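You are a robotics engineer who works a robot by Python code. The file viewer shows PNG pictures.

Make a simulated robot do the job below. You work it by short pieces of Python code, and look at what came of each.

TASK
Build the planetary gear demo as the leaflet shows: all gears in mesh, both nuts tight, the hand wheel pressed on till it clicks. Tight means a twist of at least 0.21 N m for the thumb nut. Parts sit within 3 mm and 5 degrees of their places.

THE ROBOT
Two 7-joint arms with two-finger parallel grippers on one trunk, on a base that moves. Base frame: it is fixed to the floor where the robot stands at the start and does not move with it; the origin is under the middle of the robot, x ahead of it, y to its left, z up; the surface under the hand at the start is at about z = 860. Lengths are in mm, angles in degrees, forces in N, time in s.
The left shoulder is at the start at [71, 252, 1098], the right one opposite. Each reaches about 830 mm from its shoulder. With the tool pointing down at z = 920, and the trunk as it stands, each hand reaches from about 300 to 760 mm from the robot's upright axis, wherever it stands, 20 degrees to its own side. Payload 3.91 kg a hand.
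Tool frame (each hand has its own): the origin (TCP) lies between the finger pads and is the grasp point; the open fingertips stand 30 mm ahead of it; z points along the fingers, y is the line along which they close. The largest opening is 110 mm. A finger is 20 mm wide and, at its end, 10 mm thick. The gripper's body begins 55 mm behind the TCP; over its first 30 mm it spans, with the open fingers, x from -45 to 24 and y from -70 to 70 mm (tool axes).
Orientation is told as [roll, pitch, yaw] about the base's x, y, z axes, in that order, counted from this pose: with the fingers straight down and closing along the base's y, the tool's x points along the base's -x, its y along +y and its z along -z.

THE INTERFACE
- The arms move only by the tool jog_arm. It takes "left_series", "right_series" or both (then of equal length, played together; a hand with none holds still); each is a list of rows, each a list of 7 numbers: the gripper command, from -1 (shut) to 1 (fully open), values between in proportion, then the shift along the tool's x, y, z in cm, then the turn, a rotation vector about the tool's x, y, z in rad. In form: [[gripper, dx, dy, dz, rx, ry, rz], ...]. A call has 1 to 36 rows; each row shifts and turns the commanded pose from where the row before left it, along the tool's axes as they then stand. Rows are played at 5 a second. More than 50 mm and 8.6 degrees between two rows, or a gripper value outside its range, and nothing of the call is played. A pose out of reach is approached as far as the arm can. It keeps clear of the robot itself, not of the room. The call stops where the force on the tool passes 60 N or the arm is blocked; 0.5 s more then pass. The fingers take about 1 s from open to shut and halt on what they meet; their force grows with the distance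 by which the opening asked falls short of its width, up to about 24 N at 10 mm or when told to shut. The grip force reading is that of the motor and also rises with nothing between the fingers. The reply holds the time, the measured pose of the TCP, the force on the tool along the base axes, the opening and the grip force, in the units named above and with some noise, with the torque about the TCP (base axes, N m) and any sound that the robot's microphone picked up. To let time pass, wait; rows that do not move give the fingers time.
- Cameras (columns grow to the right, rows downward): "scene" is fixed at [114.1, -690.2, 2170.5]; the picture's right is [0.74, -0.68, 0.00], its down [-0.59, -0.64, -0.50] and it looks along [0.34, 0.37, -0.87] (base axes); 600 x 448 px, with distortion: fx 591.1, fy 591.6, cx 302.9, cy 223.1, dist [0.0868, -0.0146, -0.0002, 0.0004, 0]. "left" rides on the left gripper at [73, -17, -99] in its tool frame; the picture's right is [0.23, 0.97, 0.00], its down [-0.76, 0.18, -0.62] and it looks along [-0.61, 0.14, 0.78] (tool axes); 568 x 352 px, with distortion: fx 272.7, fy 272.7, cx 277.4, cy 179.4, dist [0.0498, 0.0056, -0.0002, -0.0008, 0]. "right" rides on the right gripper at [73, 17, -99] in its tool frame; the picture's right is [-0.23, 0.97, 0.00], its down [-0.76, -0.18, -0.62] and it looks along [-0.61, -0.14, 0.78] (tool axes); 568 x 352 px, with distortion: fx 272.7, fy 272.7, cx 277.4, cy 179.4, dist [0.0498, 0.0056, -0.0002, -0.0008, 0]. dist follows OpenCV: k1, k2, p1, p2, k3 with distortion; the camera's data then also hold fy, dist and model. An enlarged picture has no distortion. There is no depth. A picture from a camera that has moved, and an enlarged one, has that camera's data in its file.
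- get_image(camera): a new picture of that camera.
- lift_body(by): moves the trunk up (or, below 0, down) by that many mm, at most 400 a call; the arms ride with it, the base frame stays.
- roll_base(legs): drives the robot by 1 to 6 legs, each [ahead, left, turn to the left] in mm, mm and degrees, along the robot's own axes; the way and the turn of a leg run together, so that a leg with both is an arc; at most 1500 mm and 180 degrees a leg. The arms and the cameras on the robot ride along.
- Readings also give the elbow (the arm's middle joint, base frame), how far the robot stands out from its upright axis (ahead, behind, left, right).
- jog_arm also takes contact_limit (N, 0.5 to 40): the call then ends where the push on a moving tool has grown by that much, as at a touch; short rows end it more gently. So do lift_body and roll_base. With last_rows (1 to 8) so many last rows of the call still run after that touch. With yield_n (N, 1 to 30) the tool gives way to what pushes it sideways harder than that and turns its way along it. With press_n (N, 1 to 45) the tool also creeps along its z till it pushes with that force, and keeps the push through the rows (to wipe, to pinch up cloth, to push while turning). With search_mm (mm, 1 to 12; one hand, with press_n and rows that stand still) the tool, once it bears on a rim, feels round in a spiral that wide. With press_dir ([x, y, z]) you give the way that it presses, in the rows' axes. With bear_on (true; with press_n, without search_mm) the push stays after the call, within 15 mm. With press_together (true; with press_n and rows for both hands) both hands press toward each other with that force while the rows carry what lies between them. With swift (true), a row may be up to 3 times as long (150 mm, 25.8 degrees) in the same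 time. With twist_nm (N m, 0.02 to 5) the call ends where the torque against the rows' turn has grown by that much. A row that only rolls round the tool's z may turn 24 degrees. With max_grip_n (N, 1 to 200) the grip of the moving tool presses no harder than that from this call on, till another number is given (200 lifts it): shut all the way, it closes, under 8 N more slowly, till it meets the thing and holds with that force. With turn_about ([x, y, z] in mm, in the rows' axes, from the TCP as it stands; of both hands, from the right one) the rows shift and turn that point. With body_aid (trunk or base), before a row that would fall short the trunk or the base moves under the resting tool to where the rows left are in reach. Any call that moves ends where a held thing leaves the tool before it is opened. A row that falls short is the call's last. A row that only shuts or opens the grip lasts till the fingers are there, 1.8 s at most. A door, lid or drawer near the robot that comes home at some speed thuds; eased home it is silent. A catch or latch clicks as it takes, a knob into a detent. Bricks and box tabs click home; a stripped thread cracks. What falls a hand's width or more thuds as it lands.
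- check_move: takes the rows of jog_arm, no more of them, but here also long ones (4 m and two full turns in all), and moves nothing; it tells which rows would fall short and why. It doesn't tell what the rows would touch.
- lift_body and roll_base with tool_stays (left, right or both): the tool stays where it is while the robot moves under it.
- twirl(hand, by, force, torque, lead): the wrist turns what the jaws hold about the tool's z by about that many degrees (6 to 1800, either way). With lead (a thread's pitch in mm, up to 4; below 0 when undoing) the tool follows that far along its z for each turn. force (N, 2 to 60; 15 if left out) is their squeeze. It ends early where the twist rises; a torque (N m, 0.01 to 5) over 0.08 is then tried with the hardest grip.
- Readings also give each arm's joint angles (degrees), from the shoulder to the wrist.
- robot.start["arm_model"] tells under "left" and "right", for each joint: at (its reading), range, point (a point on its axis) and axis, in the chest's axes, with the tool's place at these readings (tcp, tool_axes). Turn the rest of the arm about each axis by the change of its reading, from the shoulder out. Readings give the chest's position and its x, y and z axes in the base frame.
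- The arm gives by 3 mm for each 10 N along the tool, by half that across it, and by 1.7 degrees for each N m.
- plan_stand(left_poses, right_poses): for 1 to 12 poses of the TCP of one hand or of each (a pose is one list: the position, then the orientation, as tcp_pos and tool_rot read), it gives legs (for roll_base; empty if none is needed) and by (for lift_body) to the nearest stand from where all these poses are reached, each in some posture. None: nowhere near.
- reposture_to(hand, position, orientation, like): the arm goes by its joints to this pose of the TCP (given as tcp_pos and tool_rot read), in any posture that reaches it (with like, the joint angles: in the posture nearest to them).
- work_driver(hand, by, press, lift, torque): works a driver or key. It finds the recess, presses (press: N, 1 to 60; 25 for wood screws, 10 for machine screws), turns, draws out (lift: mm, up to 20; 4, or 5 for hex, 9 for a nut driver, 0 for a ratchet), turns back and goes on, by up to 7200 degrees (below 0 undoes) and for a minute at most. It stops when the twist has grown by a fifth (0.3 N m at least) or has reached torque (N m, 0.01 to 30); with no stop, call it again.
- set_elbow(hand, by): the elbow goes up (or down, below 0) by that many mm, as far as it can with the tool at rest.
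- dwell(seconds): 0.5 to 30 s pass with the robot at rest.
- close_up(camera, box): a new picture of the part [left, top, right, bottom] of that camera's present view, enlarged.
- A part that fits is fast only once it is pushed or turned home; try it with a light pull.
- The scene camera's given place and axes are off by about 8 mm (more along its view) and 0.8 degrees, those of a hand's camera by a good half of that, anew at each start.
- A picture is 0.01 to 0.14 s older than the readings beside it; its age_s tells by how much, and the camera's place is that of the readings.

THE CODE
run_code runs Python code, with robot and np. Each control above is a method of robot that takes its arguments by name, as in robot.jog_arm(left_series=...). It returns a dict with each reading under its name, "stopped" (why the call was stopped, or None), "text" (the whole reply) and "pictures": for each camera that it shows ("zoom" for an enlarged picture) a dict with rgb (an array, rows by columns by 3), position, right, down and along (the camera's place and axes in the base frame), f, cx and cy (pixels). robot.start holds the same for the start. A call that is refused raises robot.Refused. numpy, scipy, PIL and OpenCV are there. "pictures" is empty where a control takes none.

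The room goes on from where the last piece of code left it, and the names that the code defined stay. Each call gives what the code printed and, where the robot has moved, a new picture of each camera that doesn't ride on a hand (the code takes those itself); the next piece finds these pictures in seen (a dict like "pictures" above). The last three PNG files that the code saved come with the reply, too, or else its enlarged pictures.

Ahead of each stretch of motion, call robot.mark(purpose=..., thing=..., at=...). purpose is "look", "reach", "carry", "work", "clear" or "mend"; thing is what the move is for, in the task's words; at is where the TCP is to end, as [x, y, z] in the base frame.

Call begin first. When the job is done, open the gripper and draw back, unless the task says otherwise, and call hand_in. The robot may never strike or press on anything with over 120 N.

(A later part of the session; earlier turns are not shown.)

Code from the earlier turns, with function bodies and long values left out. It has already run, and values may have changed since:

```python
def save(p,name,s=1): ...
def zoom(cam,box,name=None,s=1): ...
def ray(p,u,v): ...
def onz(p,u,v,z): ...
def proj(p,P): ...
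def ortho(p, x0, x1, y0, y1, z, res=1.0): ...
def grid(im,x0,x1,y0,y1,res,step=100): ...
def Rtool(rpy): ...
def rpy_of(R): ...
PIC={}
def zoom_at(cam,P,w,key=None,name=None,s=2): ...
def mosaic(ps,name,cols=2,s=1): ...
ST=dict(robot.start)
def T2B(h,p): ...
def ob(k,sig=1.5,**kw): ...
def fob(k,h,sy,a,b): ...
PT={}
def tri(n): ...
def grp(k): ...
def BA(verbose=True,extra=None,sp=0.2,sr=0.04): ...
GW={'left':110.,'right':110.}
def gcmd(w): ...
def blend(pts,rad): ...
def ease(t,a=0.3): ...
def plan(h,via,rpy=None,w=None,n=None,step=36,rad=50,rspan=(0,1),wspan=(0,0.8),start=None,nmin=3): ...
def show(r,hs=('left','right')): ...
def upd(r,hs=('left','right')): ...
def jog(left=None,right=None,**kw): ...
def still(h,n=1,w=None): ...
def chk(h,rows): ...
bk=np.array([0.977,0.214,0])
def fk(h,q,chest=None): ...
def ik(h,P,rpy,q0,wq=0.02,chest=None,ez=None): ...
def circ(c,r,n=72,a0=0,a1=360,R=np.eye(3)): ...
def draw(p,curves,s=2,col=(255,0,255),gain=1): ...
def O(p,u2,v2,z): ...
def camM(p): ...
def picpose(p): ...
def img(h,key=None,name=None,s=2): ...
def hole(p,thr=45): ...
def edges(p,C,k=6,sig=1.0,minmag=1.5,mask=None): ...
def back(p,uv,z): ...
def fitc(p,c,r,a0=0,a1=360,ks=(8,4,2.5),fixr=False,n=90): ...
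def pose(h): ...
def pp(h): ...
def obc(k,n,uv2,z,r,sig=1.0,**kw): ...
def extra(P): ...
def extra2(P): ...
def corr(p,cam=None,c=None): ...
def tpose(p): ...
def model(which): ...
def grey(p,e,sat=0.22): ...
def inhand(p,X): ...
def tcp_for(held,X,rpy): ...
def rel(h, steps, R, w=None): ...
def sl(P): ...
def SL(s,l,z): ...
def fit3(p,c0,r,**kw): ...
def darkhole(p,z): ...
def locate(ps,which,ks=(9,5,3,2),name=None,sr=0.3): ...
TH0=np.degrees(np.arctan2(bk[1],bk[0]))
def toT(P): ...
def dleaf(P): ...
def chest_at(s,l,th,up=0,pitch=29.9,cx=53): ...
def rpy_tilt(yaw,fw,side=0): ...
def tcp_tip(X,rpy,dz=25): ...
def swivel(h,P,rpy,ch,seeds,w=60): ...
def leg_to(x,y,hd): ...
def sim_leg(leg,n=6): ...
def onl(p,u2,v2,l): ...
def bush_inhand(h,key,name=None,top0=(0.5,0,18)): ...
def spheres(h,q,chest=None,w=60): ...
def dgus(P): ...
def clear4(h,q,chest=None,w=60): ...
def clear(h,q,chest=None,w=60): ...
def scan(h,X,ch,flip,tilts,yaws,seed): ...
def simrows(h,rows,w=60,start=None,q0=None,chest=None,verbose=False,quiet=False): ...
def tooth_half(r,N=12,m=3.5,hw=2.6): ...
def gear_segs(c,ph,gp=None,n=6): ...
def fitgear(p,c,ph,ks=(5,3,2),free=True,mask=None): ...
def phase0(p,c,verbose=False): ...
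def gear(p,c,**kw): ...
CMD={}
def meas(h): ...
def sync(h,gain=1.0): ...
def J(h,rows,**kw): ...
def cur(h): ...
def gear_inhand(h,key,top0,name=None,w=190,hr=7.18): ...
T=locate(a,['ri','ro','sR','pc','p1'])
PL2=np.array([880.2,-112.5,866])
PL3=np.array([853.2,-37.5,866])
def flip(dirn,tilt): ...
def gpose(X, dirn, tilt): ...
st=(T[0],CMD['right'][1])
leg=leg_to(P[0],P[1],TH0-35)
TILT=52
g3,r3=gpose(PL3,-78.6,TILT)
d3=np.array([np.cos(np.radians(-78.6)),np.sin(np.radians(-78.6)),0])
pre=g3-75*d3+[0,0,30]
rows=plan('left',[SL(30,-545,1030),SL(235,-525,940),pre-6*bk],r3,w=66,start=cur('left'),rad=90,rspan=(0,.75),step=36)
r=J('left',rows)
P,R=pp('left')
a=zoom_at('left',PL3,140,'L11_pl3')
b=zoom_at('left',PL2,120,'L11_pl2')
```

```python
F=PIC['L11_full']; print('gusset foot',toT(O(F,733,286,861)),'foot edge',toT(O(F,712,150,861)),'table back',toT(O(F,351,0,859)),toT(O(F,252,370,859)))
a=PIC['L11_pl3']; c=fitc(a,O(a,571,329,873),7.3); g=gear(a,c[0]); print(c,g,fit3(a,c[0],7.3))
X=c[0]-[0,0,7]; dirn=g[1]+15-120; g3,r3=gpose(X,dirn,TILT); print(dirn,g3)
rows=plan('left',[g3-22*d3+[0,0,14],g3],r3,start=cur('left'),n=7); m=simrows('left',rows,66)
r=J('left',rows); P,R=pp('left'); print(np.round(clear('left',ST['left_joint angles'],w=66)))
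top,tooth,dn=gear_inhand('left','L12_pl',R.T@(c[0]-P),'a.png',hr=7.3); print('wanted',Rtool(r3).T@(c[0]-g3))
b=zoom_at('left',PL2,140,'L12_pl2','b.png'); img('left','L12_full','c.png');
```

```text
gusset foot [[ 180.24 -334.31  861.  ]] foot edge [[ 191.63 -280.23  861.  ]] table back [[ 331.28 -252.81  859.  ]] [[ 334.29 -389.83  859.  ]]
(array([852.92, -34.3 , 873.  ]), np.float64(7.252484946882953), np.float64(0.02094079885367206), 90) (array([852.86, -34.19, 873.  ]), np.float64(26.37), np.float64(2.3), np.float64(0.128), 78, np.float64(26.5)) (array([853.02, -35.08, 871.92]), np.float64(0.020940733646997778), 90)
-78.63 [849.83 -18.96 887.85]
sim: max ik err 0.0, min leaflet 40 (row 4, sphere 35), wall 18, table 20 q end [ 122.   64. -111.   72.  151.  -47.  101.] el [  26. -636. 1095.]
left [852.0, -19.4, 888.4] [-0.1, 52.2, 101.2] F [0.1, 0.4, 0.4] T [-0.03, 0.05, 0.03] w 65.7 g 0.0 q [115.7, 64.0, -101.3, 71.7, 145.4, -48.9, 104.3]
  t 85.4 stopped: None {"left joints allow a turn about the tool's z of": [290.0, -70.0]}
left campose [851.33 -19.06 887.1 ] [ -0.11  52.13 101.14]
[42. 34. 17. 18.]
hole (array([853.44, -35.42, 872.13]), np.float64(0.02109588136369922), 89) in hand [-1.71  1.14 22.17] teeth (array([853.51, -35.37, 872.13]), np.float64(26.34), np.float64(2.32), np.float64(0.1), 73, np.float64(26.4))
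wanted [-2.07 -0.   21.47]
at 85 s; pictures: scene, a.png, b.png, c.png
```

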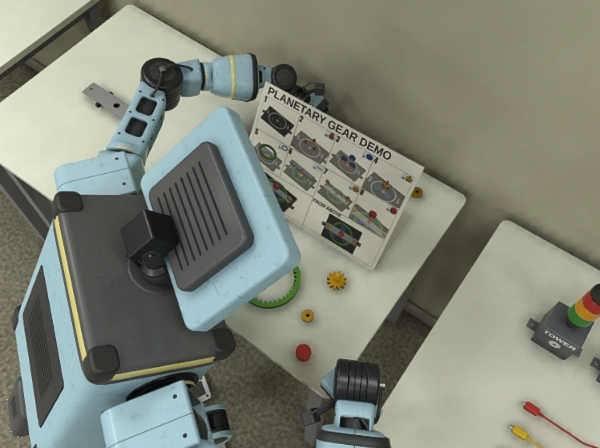

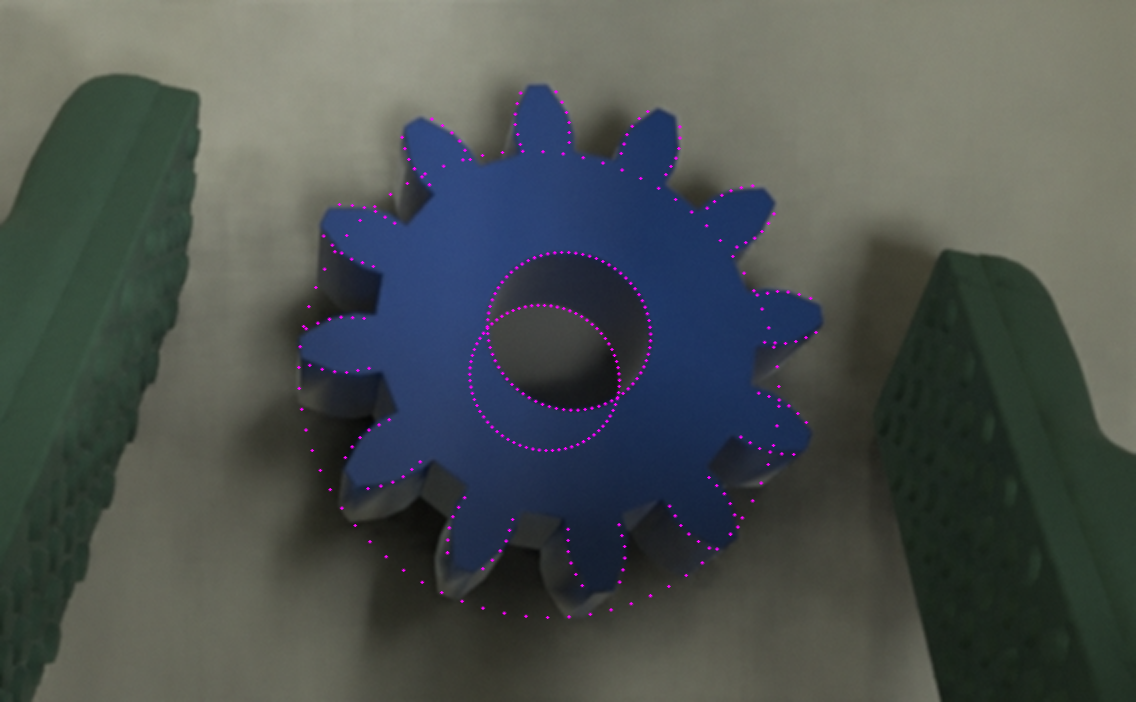

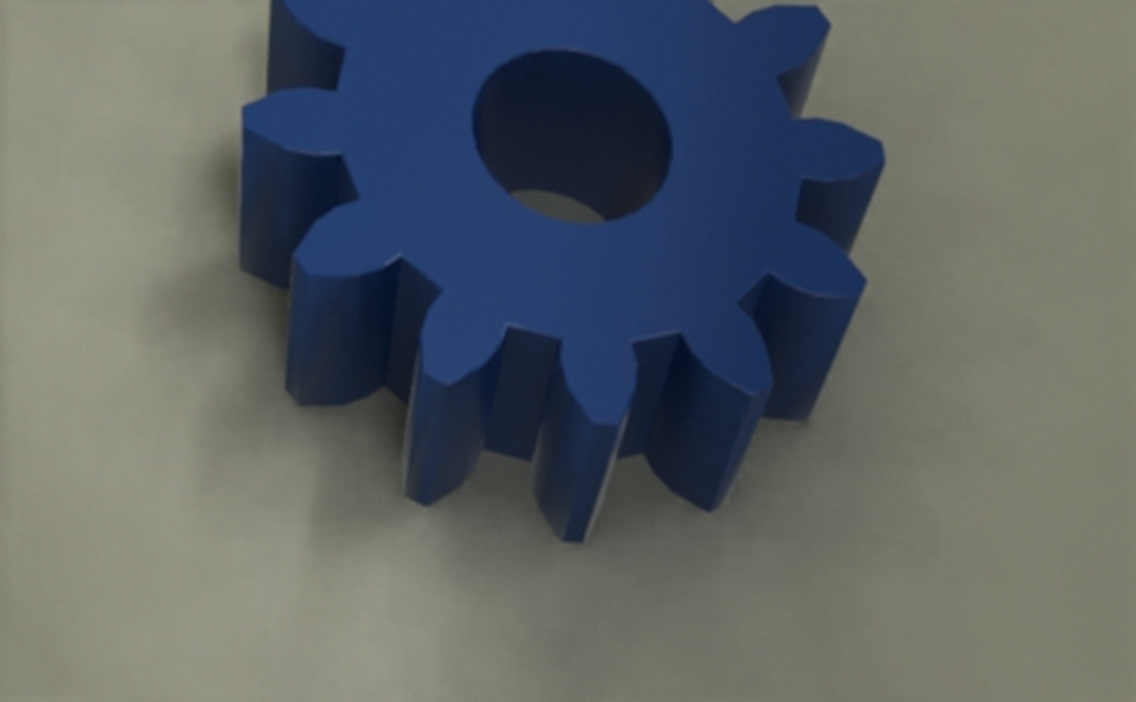

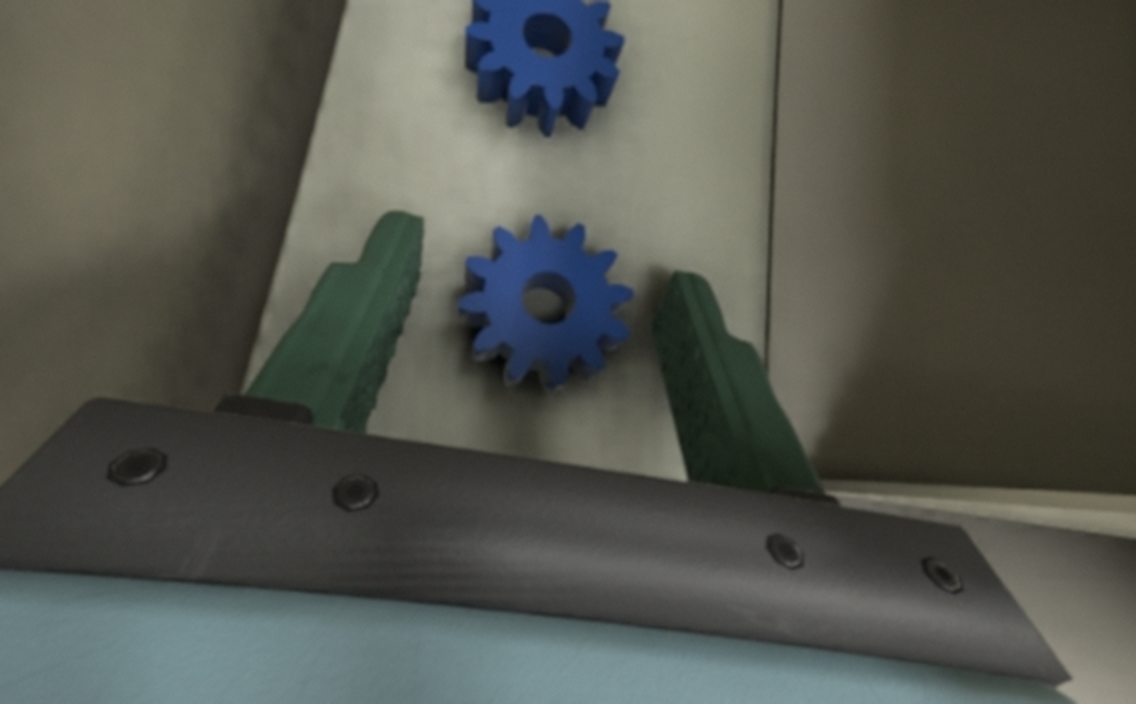

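```python
b=PIC['L12_pl2']; c2=fitc(b,O(b,572,137,872.3),7.3); g2_=gear(b,c2[0]); print('pl2',c2,g2_)
r=J('left',still('left',1,0))
top,tooth,dn=gear_inhand('left','L13_pl',top*[1,0,1],'b.png',hr=7.3)
HG=top+14*dn
def yaw_for(tooth,rp,want,mod=30):
    t=Rtool(rp)@tooth; e=(want-np.degrees(np.arctan2(t[1],t[0]))+mod/2)%mod-mod/2; return [rp[0],rp[1],rp[2]+e]
P,R=cur('left'); e0=rpy_of(meas('left')[1])
rpy=yaw_for(tooth,[e0[0],e0[1],56.2],11.5); tg=tcp_for(HG,PT['p1']+[0,0,9],rpy); print(rpy,tg)
rows=plan('left',[P-12*d3+[0,0,22],SL(245,-490,935),SL(100,-575,955),tg+[0,0,35],tg],rpy,start=(P,R),rad=70,rspan=(.3,.9),step=34)
m=simrows('left',rows,46); ok=robot.check_move(left_series=rows)['text']; print(len(rows),ok)
if 'every row' in ok and min(m)>10 and 43<ST['left_width']<48:
    robot.mark(purpose="carry",thing="second planet gear",at=[float(tg[0]),float(tg[1]),903])
    r=J('left',rows); pp('left'); print(toT(ST['left_elbow']))
    a=zoom_at('left',PT['p1'],540,'L14_ring')
    T=locate(a,['ri','ro','sR','pc','p2','p3','wash'],name='a.png')
    top2,tooth2,dn_=gear_inhand('left','L14_pl',top,'c.png',hr=7.3)
    t=T[1]@tooth2; print('offset',T[0]+T[1]@HG-PT['p1'],T[0]+T[1]@(top2+14*dn)-PT['p1'],'phase',np.degrees(np.arctan2(t[1],t[0]))%30)
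```

```text
pl2 (array([ 880.03, -110.32,  872.3 ]), np.float64(7.274339796911297), np.float64(0.018798039823360035), 90) (array([ 880.  , -110.32,  872.3 ]), np.float64(24.91), np.float64(2.38), np.float64(0.06), 43, np.float64(24.9))
left [851.9, -19.6, 888.4] [-0.1, 52.2, 101.2] F [-0.4, -0.4, -0.4] T [0.01, 0.01, 0.01] w 45.3 g 23.6 q [115.7, 64.0, -101.3, 71.8, 145.4, -48.8, 104.3]
  t 86.4 stopped: None {'left_mean force': [-0.14, 0.08, 0.18], 'right_mean force': [0.22, 0.17, -0.1], "left joints allow a turn about the tool's z of": [290.0, -70.0]}
hole (array([854.63, -35.27, 872.46]), np.float64(0.032576753170451944), 89) in hand [-1.53 -0.17 21.88] teeth (array([854.63, -35.28, 872.46]), np.float64(26.24), np.float64(2.32), np.float64(0.099), 70, np.float64(26.1))
[np.float64(-0.11357209210517569), np.float64(52.171095728645476), np.float64(56.401429681774985)] [474.08 117.1  926.03]
sim: max ik err 0.0, min leaflet 46 (row 0, sphere 24), wall 17, table 20 q end [114. 116. -98. 127. 137. -83.  81.] el [-200. -823. 1106.]
24 every row is in reach
left [472.2, 116.1, 925.9] [-0.4, 52.1, 56.2] F [0.5, 0.1, -0.5] T [0.0, 0.01, -0.02] w 45.3 g 24.0 q [120.9, 116.9, -101.6, 127.0, 135.5, -85.4, 82.9]
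  t 91.5 stopped: None {"left joints allow a turn about the tool's z of": [270.0, -100.0]}
left campose [473.82 117.03 926.07] [-0.24 51.94 56.3 ]
[[-207.78 -822.43 1094.1 ]]
ri:167/0.22 ro:169/0.06 pc:24/0.08 wash:20/0.12 
 d [ 0.39  2.22 -1.35  0.05 -0.03  0.08] true pose [474.67 119.24 926.97] [-0.33 52.   56.16]
hole (array([464.7 , 103.13, 910.34]), np.float64(0.018689484826109215), 90) in hand [-2.13 -0.03 22.79] teeth (array([464.66, 103.16, 910.34]), np.float64(11.6), np.float64(2.33), np.float64(0.114), 85, np.float64(11.5))
offset [0.68 2.18 9.9 ] [0.38 1.97 8.87] phase 11.539660990521584
at 92 s; pictures: scene, b.png, a.png, c.png
```

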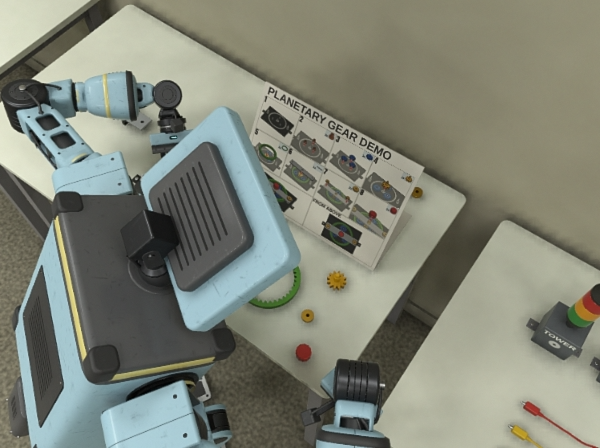

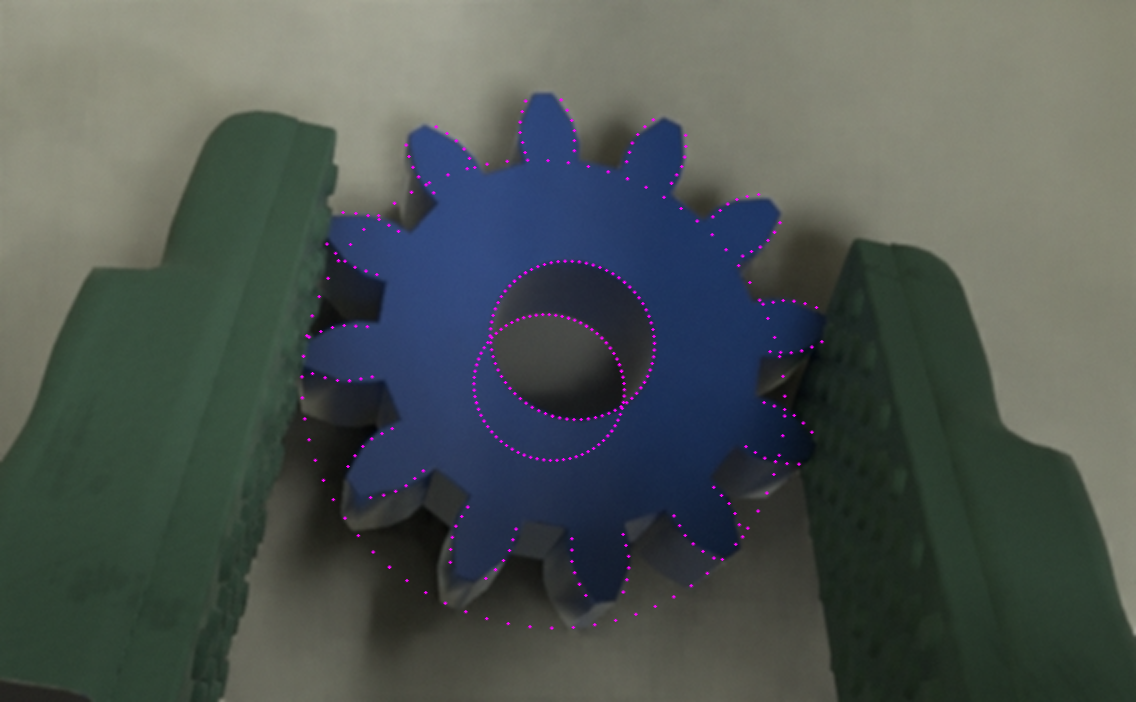

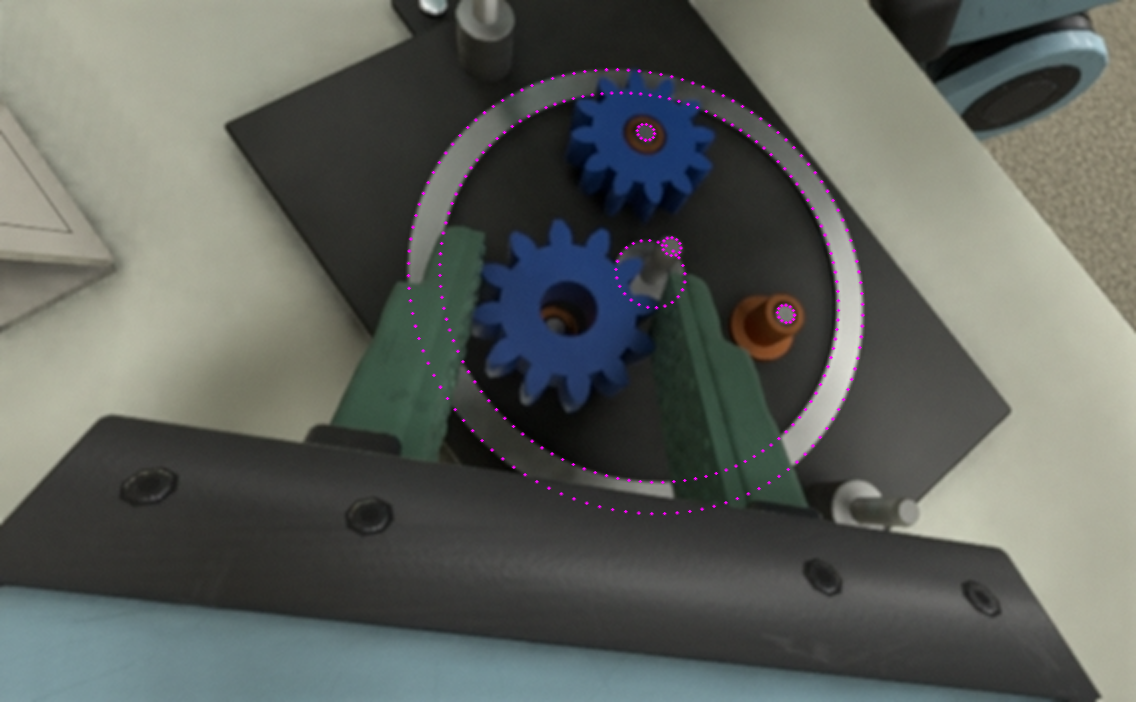

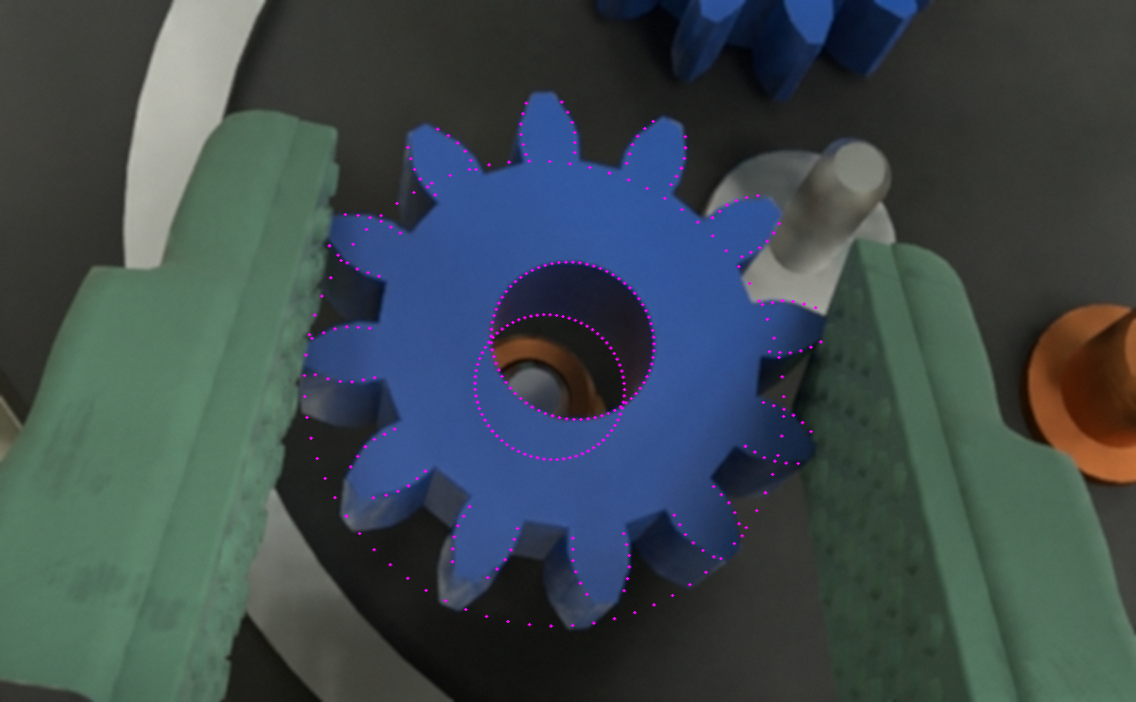

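```python
HG=(HG+2*(top2+14*dn))/3
def thru(h,key,pin,HG,a0,a1,name=None):
    a=zoom_at(h,PT[pin],540,key+'_ring'); T=locate(a,['ri','ro','pc','wash'])
    b=zoom_at(h,PT[pin]+[0,0,8],95,key+'_c'); b['d']=a['d']
    Xb=T[0]+T[1]@HG
    c1=fitc(b,PT[pin],2.8,a0-30,a1+30,ks=(8,4,2),fixr=True); c2=fitc(b,Xb,7.3,a0,a1,ks=(6,4,2),fixr=True)
    print('model offset',Xb-PT[pin],'pin',c1[0]-PT[pin],c1[2:],'gear',c2[0]-Xb,c2[2:],'direct',c2[0]-c1[0])
    if name: save(draw(b,[circ(c1[0],2.8),circ(c1[0],6),circ(c2[0],7.3)]),name)
    return T,c2[0]-c1[0]
r=J('left',rel('left',[(-.25,-1.0,-3),(-.25,-1.05,-3.5)],T[1]))
T,off=thru('left','L15','p1',HG,-190,-90,'a.png')
if np.linalg.norm(off[:2])<1.5:
    r=J('left',rel('left',[(-off[0],-off[1],-1.5),(0,0,-off[2]),(0,0,-4),(0,0,-4),(0,0,-3),(0,0,-2.2)],T[1]),contact_limit=8)
    a=zoom_at('left',PT['p1'],540,'L16_ring'); T=locate(a,['ri','ro','pc','wash']); print('offset',T[0]+T[1]@HG-PT['p1'])
    b=zoom_at('left',PT['p1'],260,'L16_b','b.png')
```

```text
left [474.2, 113.8, 920.3] [-0.2, 52.1, 56.3] F [-0.2, 0.0, -0.1] T [-0.02, 0.02, 0.01] w 45.3 g 23.9 q [120.4, 116.4, -102.5, 127.0, 135.0, -84.2, 82.4]
  t 92.2 stopped: None {"left joints allow a turn about the tool's z of": [270.0, -100.0]}
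ri:165/0.19 ro:174/0.06 pc:24/0.13 wash:17/0.09 
 d [-0.05  1.77 -2.26 -0.03 -0.14  0.07] true pose [475.22 116.73 921.26] [-0.33 52.01 56.2 ]
model offset [ 1.04 -0.47  3.5 ] pin [-0.05  0.24  0.  ] (np.float64(0.009326472685061704), 90) gear [-0.01 -0.01  0.  ] (np.float64(0.006788302863941276), 90) direct [ 1.08 -0.73  3.5 ]
left [472.0, 114.4, 902.3] [-0.2, 52.1, 56.3] F [0.0, -0.3, 0.0] T [0.0, 0.0, 0.03] w 45.3 g 24.0 q [119.2, 115.8, -105.2, 126.4, 133.5, -81.8, 79.8]
  t 93.8 stopped: None {"left joints allow a turn about the tool's z of": [270.0, -100.0]}
ri:172/0.13 ro:172/0.06 pc:24/0.19 wash:37/0.13 
 d [-0.59  1.31 -2.72 -0.06 -0.1   0.02] true pose [474.01 117.12 903.31] [-0.27 51.98 56.29]
offset [ -0.17  -0.07 -14.46]
at 94 s; pictures: scene, a.png, b.png
```

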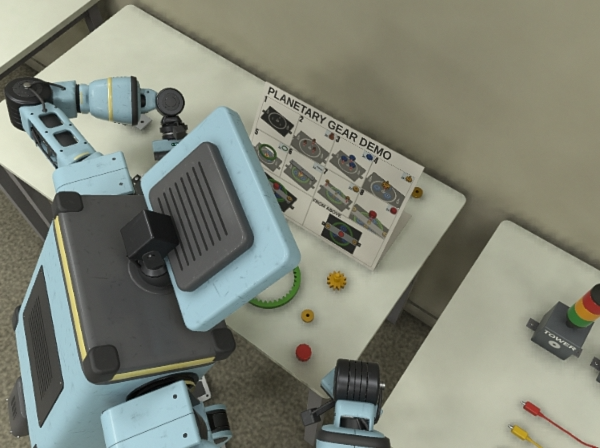

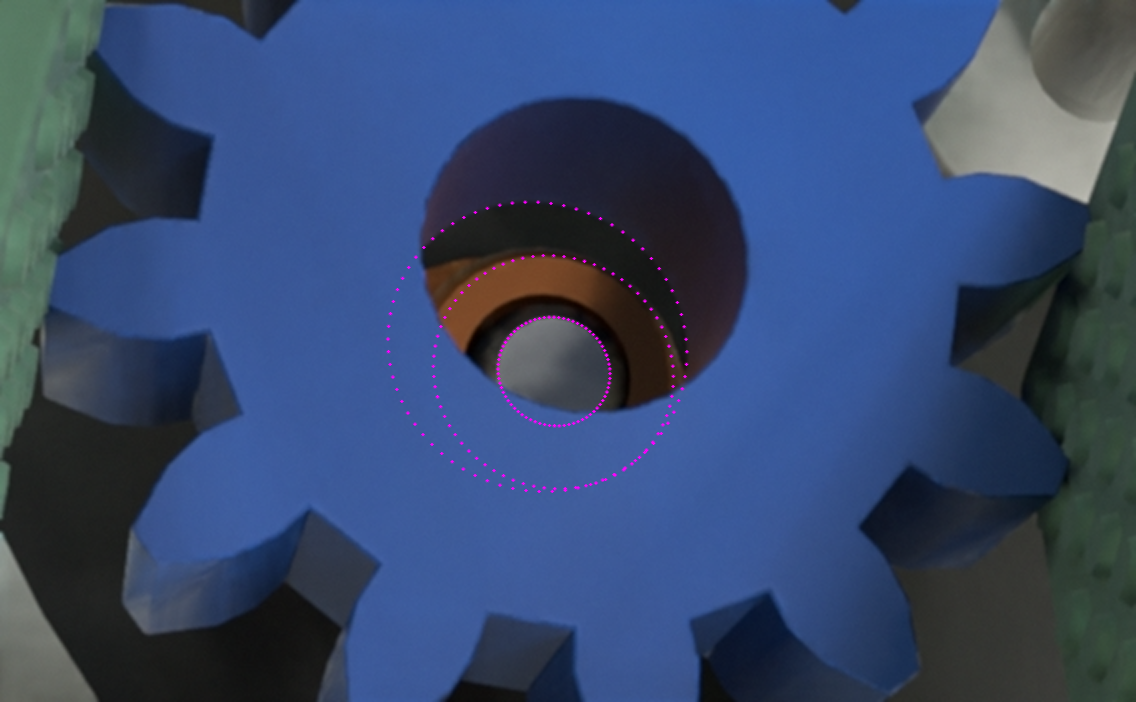

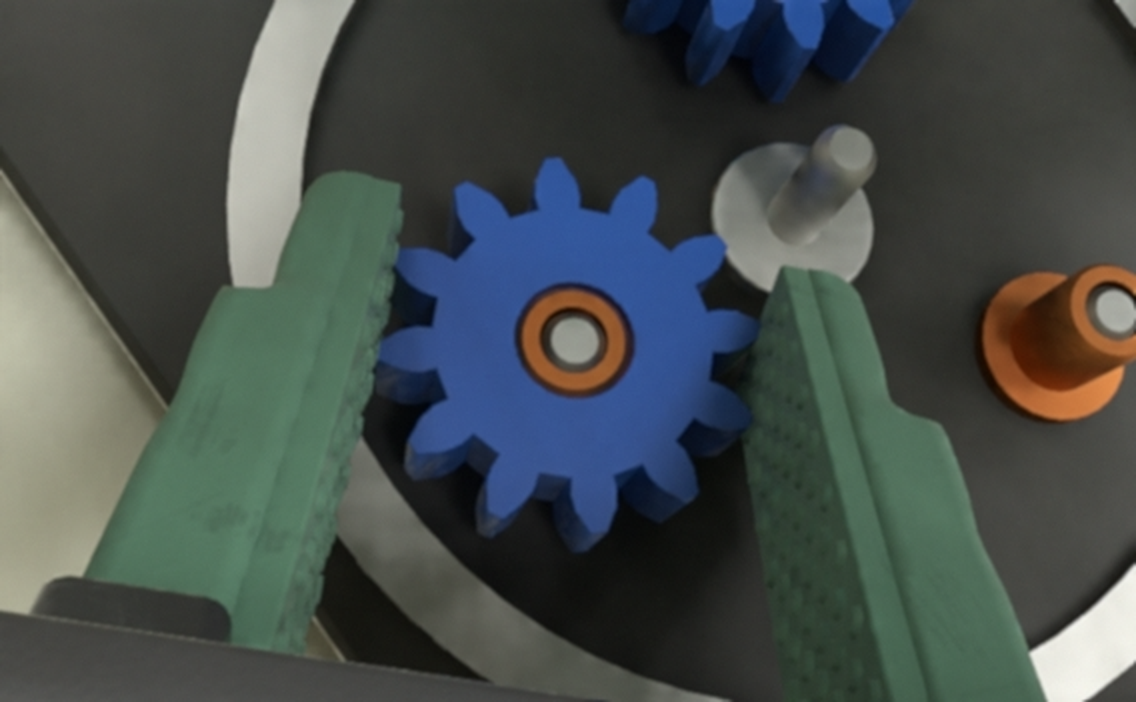

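```python
PL2=np.array([880.05,-110.6,865.4]); dirn=-77.5; d2=np.array([np.cos(np.radians(dirn)),np.sin(np.radians(dirn)),0])
g2,r2=gpose(PL2,dirn,TILT); pre=g2-62*d2+[0,0,8]; print(toT(g2),toT(pre))
robot.mark(purpose="clear",thing="second planet gear",at=[480,126,945])
GW['left']=58; r=J('left',still('left',2))
rows=plan('left',[T[0]+[6,9,50],SL(100,-575,955),SL(250,-500,925),pre],r2,w=66,start=(T[0],CMD['left'][1]),rad=70,rspan=(.12,.65),wspan=(.2,.5),step=36)
m=simrows('left',rows,66); ok=robot.check_move(left_series=rows)['text']; print(len(rows),ok)
if 'every row' in ok and min(m)>8:
    robot.mark(purpose="reach",thing="third planet gear",at=[float(v) for v in g2])
    r=J('left',rows); P,R=pp('left'); print(np.round(clear('left',ST['left_joint angles'],w=66)),toT(ST['left_elbow']))
    a=zoom_at('left',PL2,140,'L17_pl2'); c=fitc(a,PL2+[0,0,6.8],7.3,ks=(20,12,6,3)); g=gear(a,c[0]); print(c,g)
    img('left','L17_full','a.png')
    g2,r2=gpose(c[0]-[0,0,6.8],dirn,TILT); rows=plan('left',[g2],r2,start=cur('left'),n=7); simrows('left',rows,66,verbose=True)
    z=zoom('scene',[150,10,350,160],'c.png',2)
```

```text
[[ 271.1  -231.37  887.25]] [[ 270.94 -293.38  895.25]]
left [472.0, 114.5, 902.2] [-0.3, 52.1, 56.4] F [-0.3, -0.9, 0.0] T [-0.02, 0.0, -0.01] w 58.3 g 0.1 q [119.2, 115.7, -105.2, 126.3, 133.5, -81.8, 79.8]
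  t 94.5 stopped: None {'left_mean force': [-0.21, 0.08, -0.03], 'right_mean force': [-0.19, -0.05, -0.16], "left joints allow a turn about the tool's z of": [270.0, -100.0]}
sim: max ik err 0.0, min leaflet 44 (row 18, sphere 35), wall 12, table 26 q end [ 119.   61. -106.   71.  147.  -47.  106.] el [  31. -623. 1090.]
23 every row is in reach
left [861.7, -37.6, 893.8] [0.3, 51.8, 102.6] F [-0.2, -0.7, -0.1] T [0.0, -0.03, -0.01] w 64.4 g 0.1 q [116.0, 61.6, -100.4, 70.6, 143.3, -48.1, 108.0]
  t 99.4 stopped: None {"left joints allow a turn about the tool's z of": [290.0, -70.0]}
left campose [858.97 -36.35 892.65] [  0.48  51.84 102.78]
[45. 18. 13. 23.] [[  32.34 -624.34 1082.2 ]]
(array([ 878.82, -110.46,  872.2 ]), np.float64(7.279689300790269), np.float64(0.019735896509077477), 90) (array([ 878.83, -110.39,  872.2 ]), np.float64(25.0), np.float64(2.33), np.float64(0.077), 66, np.float64(25.1))
0 [ 269. -289.  893.] [ 116.   61. -100.   70.  143.  -48.  108.] el [  31. -623. 1081.] [44. 18. 13. 23.] 0.0
1 [ 269. -280.  892.] [ 116.   60. -100.   70.  143.  -47.  109.] el [  34. -616. 1081.] [42. 18. 13. 22.] 0.0
2 [ 270. -268.  891.] [ 116.   58. -100.   69.  143.  -47.  109.] el [  37. -607. 1080.] [42.  7. 12. 21.] 0.0
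3 [ 271. -255.  890.] [ 116.   57. -101.   68.  143.  -46.  110.] el [  40. -597. 1079.] [35.  7. 11. 20.] 0.0
4 [ 271. -243.  889.] [ 116.   55. -101.   67.  143.  -46.  110.] el [  43. -587. 1078.] [29.  7. 11. 19.] 0.0
5 [ 272. -234.  888.] [ 115.   54. -101.   66.  143.  -45.  111.] el [  45. -580. 1077.] [26.  7. 10. 18.] 0.0
6 [ 272. -231.  888.] [ 115.   53. -101.   66.  143.  -45.  111.] el [  45. -578. 1077.] [25.  7. 10. 18.] 0.0
sim: max ik err 0.0, min leaflet 25 (row 6, sphere 7), wall 10, table 18 q end [ 115.   53. -101.   66.  143.  -45.  111.] el [  45. -578. 1077.]
at 99 s; pictures: scene, a.png, c.png
```

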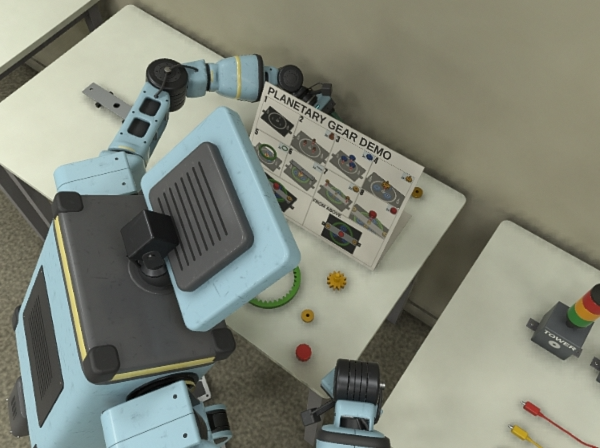

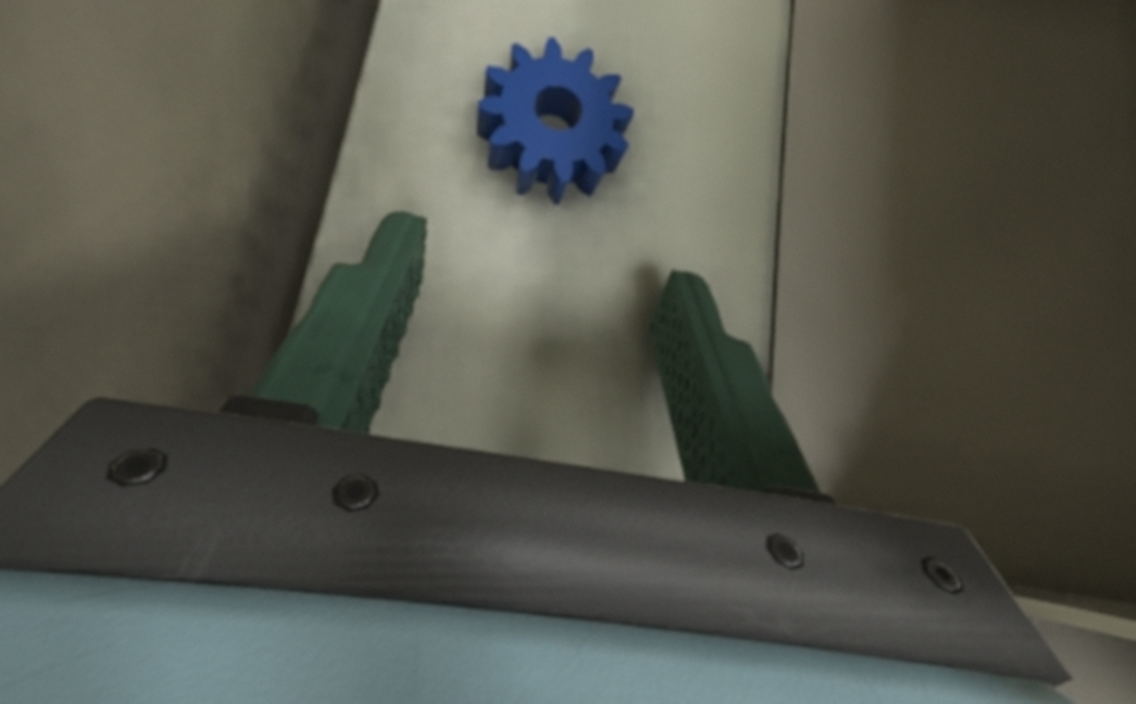

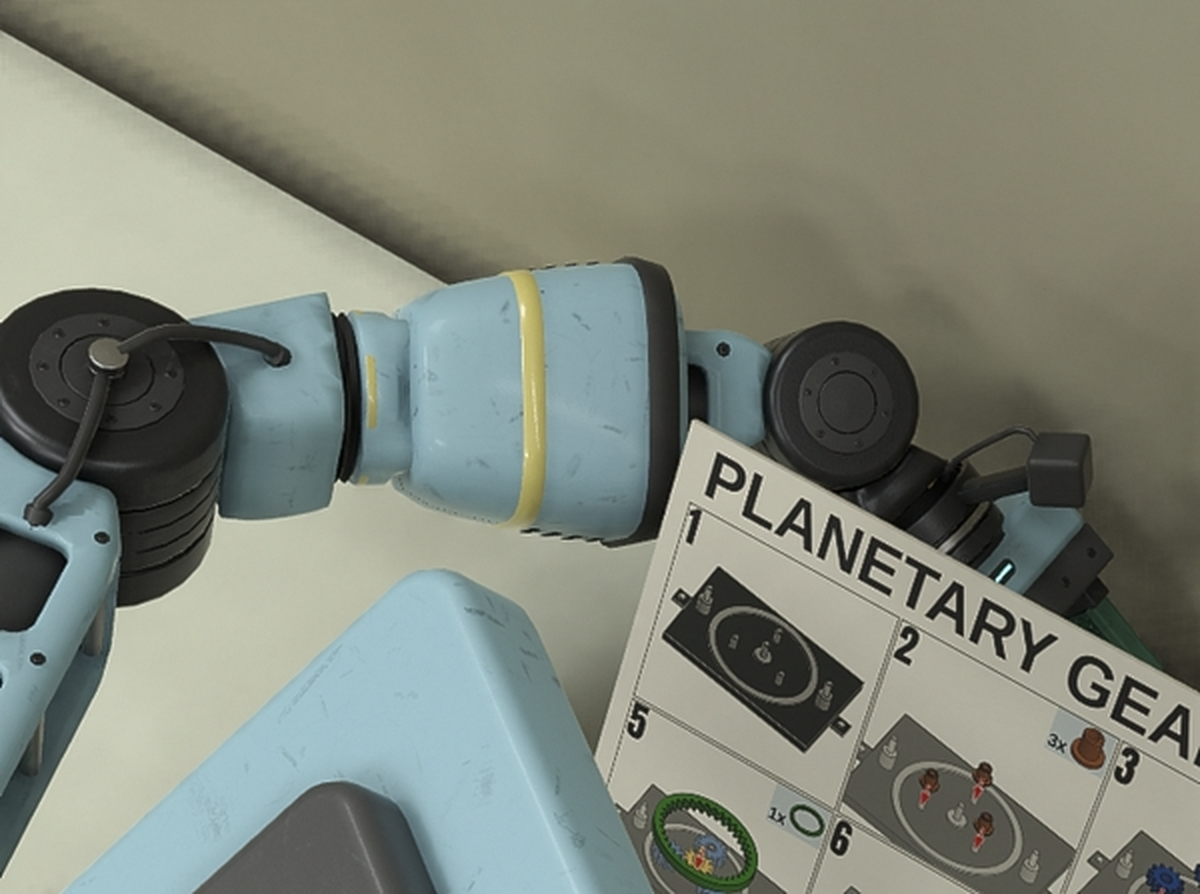

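```python
r=J('left',rows,contact_limit=8); P,R=pp('left'); print(np.round(clear('left',ST['left_joint angles'],w=66)),toT(ST['left_elbow']))
top,tooth,dn=gear_inhand('left','L18_pl',R.T@(c[0]-P),hr=7.3); print('wanted',Rtool(r2).T@(c[0]-g2))
if r['stopped'] is None and np.linalg.norm(top-[-2,0,22])<3.2:
    r=J('left',still('left',1,0))
    top,tooth,dn=gear_inhand('left','L19_pl',top*[1,0,1],'a.png',hr=7.3); HG=top+14*dn
    P,R=cur('left'); e0=rpy_of(meas('left')[1])
    for yw in (86.2,):
        rpy=yaw_for(tooth,[e0[0],e0[1],yw],11.5); tg=tcp_for(HG,PT['p2']+[0,0,6],rpy); print(rpy,tg)
        rows=plan('left',[P-25*d2+[0,0,12],SL(258,-480,920),SL(100,-590,955),tg+[0,0,40],tg,tg-[0,0,21]],rpy,start=(P,R),rad=70,rspan=(.35,.9),step=34)
        m=simrows('left',rows,46,verbose=True); chk('left',rows)
```

```text
left [878.5, -94.1, 888.4] [0.2, 51.8, 102.6] F [-0.3, -1.3, 1.0] T [-0.01, -0.02, 0.0] w 64.4 g 0.1 q [114.8, 53.1, -99.3, 65.2, 142.0, -45.8, 110.9]
  t 102.3 stopped: None {"left joints allow a turn about the tool's z of": [290.0, -70.0]}
left campose [877.08 -94.81 888.17] [  0.48  51.87 102.76]
[26.  7.  9. 18.] [[  45.82 -577.46 1076.2 ]]
hole (array([ 880.18, -111.32,  873.01]), np.float64(0.02159176716394784), 90) in hand [-1.55  0.43 22.57] teeth (array([ 880.14, -111.09,  873.01]), np.float64(25.48), np.float64(2.33), np.float64(0.081), 73, np.float64(25.2))
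wanted [-2.23  0.   21.59]
left [878.3, -94.2, 888.3] [0.2, 51.8, 102.6] F [0.1, 0.6, -0.1] T [-0.01, 0.01, 0.01] w 45.4 g 23.9 q [114.8, 53.1, -99.3, 65.3, 142.0, -45.8, 111.0]
  t 103.3 stopped: None {'left_mean force': [-0.23, -0.32, 0.08], 'right_mean force': [-0.4, -0.01, -0.03], "left joints allow a turn about the tool's z of": [290.0, -70.0]}
hole (array([ 880.63, -111.15,  873.11]), np.float64(0.018694657279664906), 90) in hand [-1.48 -0.18 22.34] teeth (array([ 880.67, -111.17,  873.11]), np.float64(25.32), np.float64(2.31), np.float64(0.088), 67, np.float64(25.5))
[np.float64(0.3418846410112217), np.float64(51.830294341338785), np.float64(88.82662483717766)] [396.7  143.42 923.37]
0 [ 273. -233.  889.] [115.  53. -99.  65. 142. -46. 111.] el [  45. -579. 1075.] [26.  7.  9. 19.] 0.0
1 [ 273. -238.  891.] [115.  54. -99.  66. 141. -46. 111.] el [  44. -583. 1075.] [27.  7.  9. 21.] 0.0
2 [ 273. -246.  895.] [114.  55. -97.  67. 140. -47. 112.] el [  42. -591. 1075.] [31.  7.  9. 25.] 0.0
3 [ 272. -258.  898.] [114.  57. -97.  68. 140. -48. 112.] el [  39. -601. 1076.] [36.  7. 10. 28.] 0.0
4 [ 271. -274.  900.] [114.  59. -95.  69. 139. -49. 111.] el [  35. -613. 1075.] [44.  6. 10. 30.] 0.0
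5 [ 270. -294.  903.] [114.  62. -96.  71. 140. -50. 110.] el [  29. -627. 1078.] [49. 18. 11. 33.] 0.0
6 [ 269. -317.  905.] [114.  65. -96.  72. 141. -51. 109.] el [  22. -643. 1080.] [56. 24. 13. 35.] 0.0
7 [ 267. -344.  908.] [114.  68. -95.  73. 141. -53. 107.] el [  14. -660. 1081.] [58. 35. 14. 38.] 0.0
8 [ 266. -375.  911.] [114.  72. -95.  73. 142. -56. 105.] el [   3. -677. 1083.] [68. 35. 16. 41.] 0.0
9 [ 264. -408.  914.] [114.  75. -95.  73. 143. -59. 103.] el [  -8. -694. 1085.] [89. 35. 18. 44.] 0.0
10 [ 259. -441.  917.] [114.  79. -95.  73. 144. -61. 100.] el [ -20. -711. 1087.] [114.  35.  23.  47.] 0.0
11 [ 247. -472.  922.] [115.  83. -95.  75. 144. -63.  99.] el [ -37. -730. 1090.] [133.  11.  35.  51.] 0.0
12 [ 227. -499.  927.] [115.  88. -95.  79. 144. -65.  98.] el [ -59. -750. 1093.] [134.  11.  54.  57.] 0.0
13 [ 202. -520.  933.] [115.  94. -94.  84. 143. -66.  98.] el [ -83. -770. 1096.] [136.  11.  78.  63.] 0.0
14 [ 175. -539.  939.] [116.  99. -94.  89. 143. -68.  98.] el [-109. -787. 1099.] [135.  35. 104.  69.] 0.0
15 [ 148. -557.  945.] [115. 104. -93.  93. 143. -69.  97.] el [-136. -801. 1101.] [138.  35. 129.  75.] 0.0
16 [ 118. -572.  950.] [115. 110. -93.  98. 143. -71.  96.] el [-164. -812. 1104.] [145.  35. 157.  80.] 0.0
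17 [  86. -581.  954.] [115. 115. -92. 103. 143. -72.  96.] el [-193. -821. 1108.] [151.  35. 188.  84.] 0.0
18 [  53. -584.  957.] [114. 120. -92. 109. 143. -72.  95.] el [-222. -828. 1111.] [150.  32. 219.  87.] 0.0
19 [  19. -582.  958.] [114. 125. -92. 115. 142. -72.  95.] el [-250. -831. 1114.] [146.  32. 250.  88.] 0.0
20 [ -14. -579.  960.] [114. 130. -92. 121. 142. -72.  95.] el [-278. -832. 1117.] [146.  32. 281.  89.] 0.0
21 [ -48. -576.  961.] [114. 135. -92. 127. 142. -73.  94.] el [-308. -831. 1120.] [152.  32. 311.  91.] 0.0
22 [ -78. -574.  962.] [114. 139. -93. 131. 142. -73.  93.] el [-335. -827. 1123.] [161.  32. 339.  92.] 0.0
23 [-105. -571.  962.] [112. 144. -93. 135. 142. -74.  91.] el [-359. -821. 1130.] [172.  32. 363.  91.] 0.0
24 [-128. -569.  958.] [ 99. 147. -92. 138. 148. -67.  79.] el [-364. -808. 1192.] [182.  32. 384.  88.] 0.1
25 [-144. -567.  948.] [ 73. 147. -92. 140. 164. -57.  53.] el [-311. -771. 1290.] [187.  32. 398.  77.] 1.2
26 [-145. -567.  932.] [ 73. 145. -95. 140. 163. -54.  52.] el [-301. -777. 1282.] [182.  32. 399.  62.] 0.0
27 [-145. -567.  919.] [ 73. 142. -96. 139. 162. -52.  50.] el [-290. -781. 1277.] [178.  32. 399.  49.] 0.0
28 [-145. -567.  910.] [ 74. 141. -98. 139. 161. -51.  51.] el [-287. -786. 1269.] [175.  32. 399.  40.] 0.0
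29 [-145. -567.  905.] [ 74. 140. -99. 139. 160. -50.  50.] el [-284. -789. 1265.] [174.  32. 399.  35.] 0.0
30 [-145. -567.  903.] [ 74. 140. -99. 139. 160. -50.  50.] el [-283. -789. 1264.] [174.  32. 399.  33.] 0.0
sim: max ik err 1.2, min leaflet 26 (row 0, sphere 7), wall 9, table 19 q end [ 74. 140. -99. 139. 160. -50.  50.] el [-283. -789. 1264.]
left 31 every row is in reach
at 103 s; pictures: scene, a.png
```

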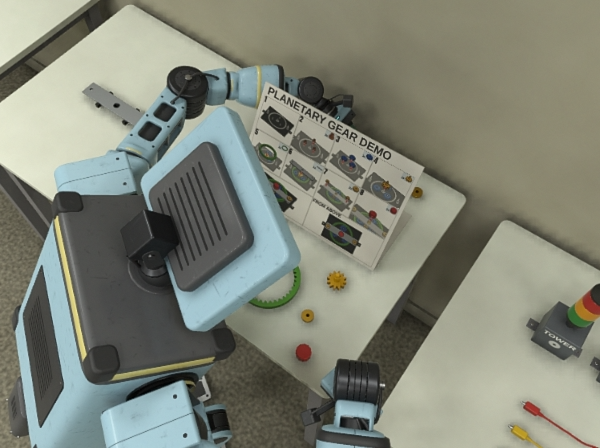

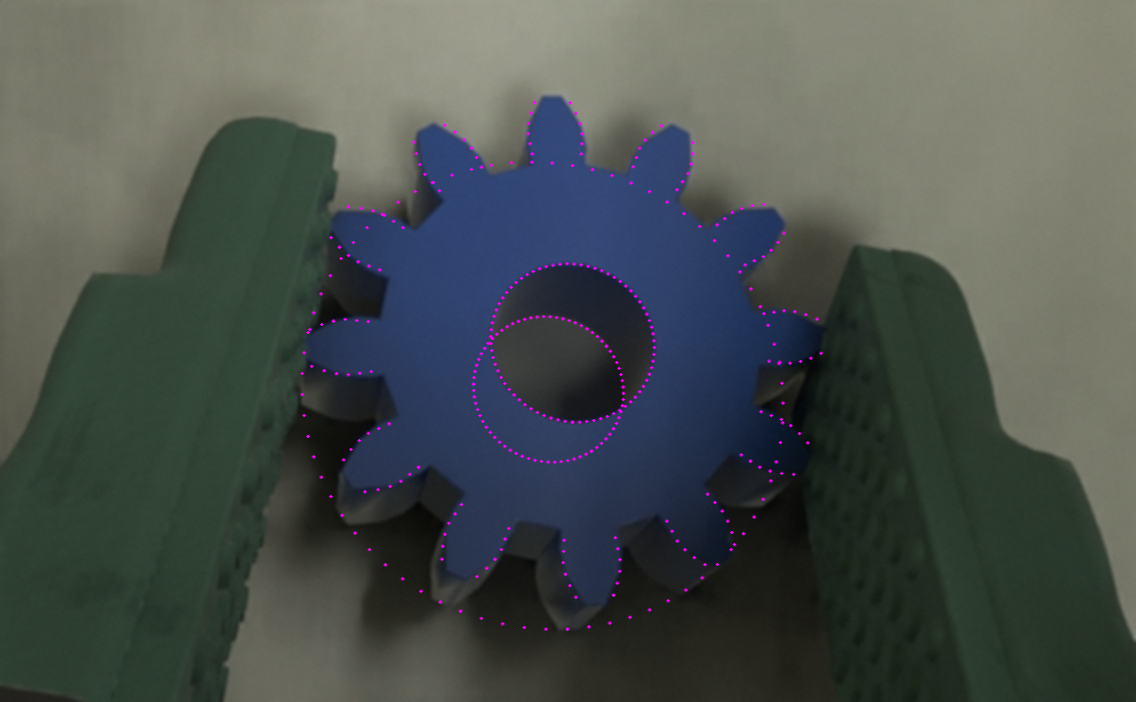

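```python
robot.mark(purpose="carry",thing="third planet gear",at=[float(tg[0]),float(tg[1]),903])
P,R=cur('left')
rows=plan('left',[P-25*d2+[0,0,12],SL(258,-480,920),SL(100,-590,955),SL(-60,-575,960)],rpy,start=(P,R),rad=70,rspan=(.45,1),step=34)
m=simrows('left',rows,46)
r=J('left',rows)
if r['stopped'] is None:
    leg=leg_to(0,12,0); r=upd(robot.roll_base(legs=[leg],tool_stays='left')); print(r['robot x, y, heading']); sync('left'); sync('right')
    P,R=pp('left'); print(toT(P))
    img('left','L20_full','a.png')
```

```text
sim: max ik err 0.0, min leaflet 26 (row 0, sphere 7), wall 9, table 19 q end [114. 135. -92. 127. 142. -75.  92.] el [-307. -831. 1118.]
left [481.8, 168.9, 959.9] [0.0, 52.0, 88.6] F [0.7, 0.6, -0.2] T [-0.01, -0.01, -0.02] w 45.4 g 23.9 q [117.7, 134.8, -94.2, 127.2, 139.8, -76.3, 94.0]
  t 108.6 stopped: None {"left joints allow a turn about the tool's z of": [290.0, -100.0]}
left [480.6, 167.1, 959.4] [0.4, 51.7, 88.9] F [-0.4, -0.9, -0.2] T [-0.04, -0.01, -0.02] w 45.4 g 23.3 q [116.5, 59.6, -89.7, 110.3, 127.9, -52.0, 124.7]
right [379.6, -290.6, 1009.3] [-0.2, -0.1, 20.0] F [-0.4, -0.2, 0.0] T [-0.05, 0.0, 0.02] w 41.3 g 0.1 q [123.0, 68.8, -73.0, 130.0, 103.8, -104.4, 42.8]
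  t 113.5 stopped: None 
[0.6, 12.7, -0.0]
left campose [481.07 168.58 957.32] [ 0.44 51.6  89.05]
[[ -58.92 -573.87  957.32]]
at 113 s; pictures: scene, a.png
```

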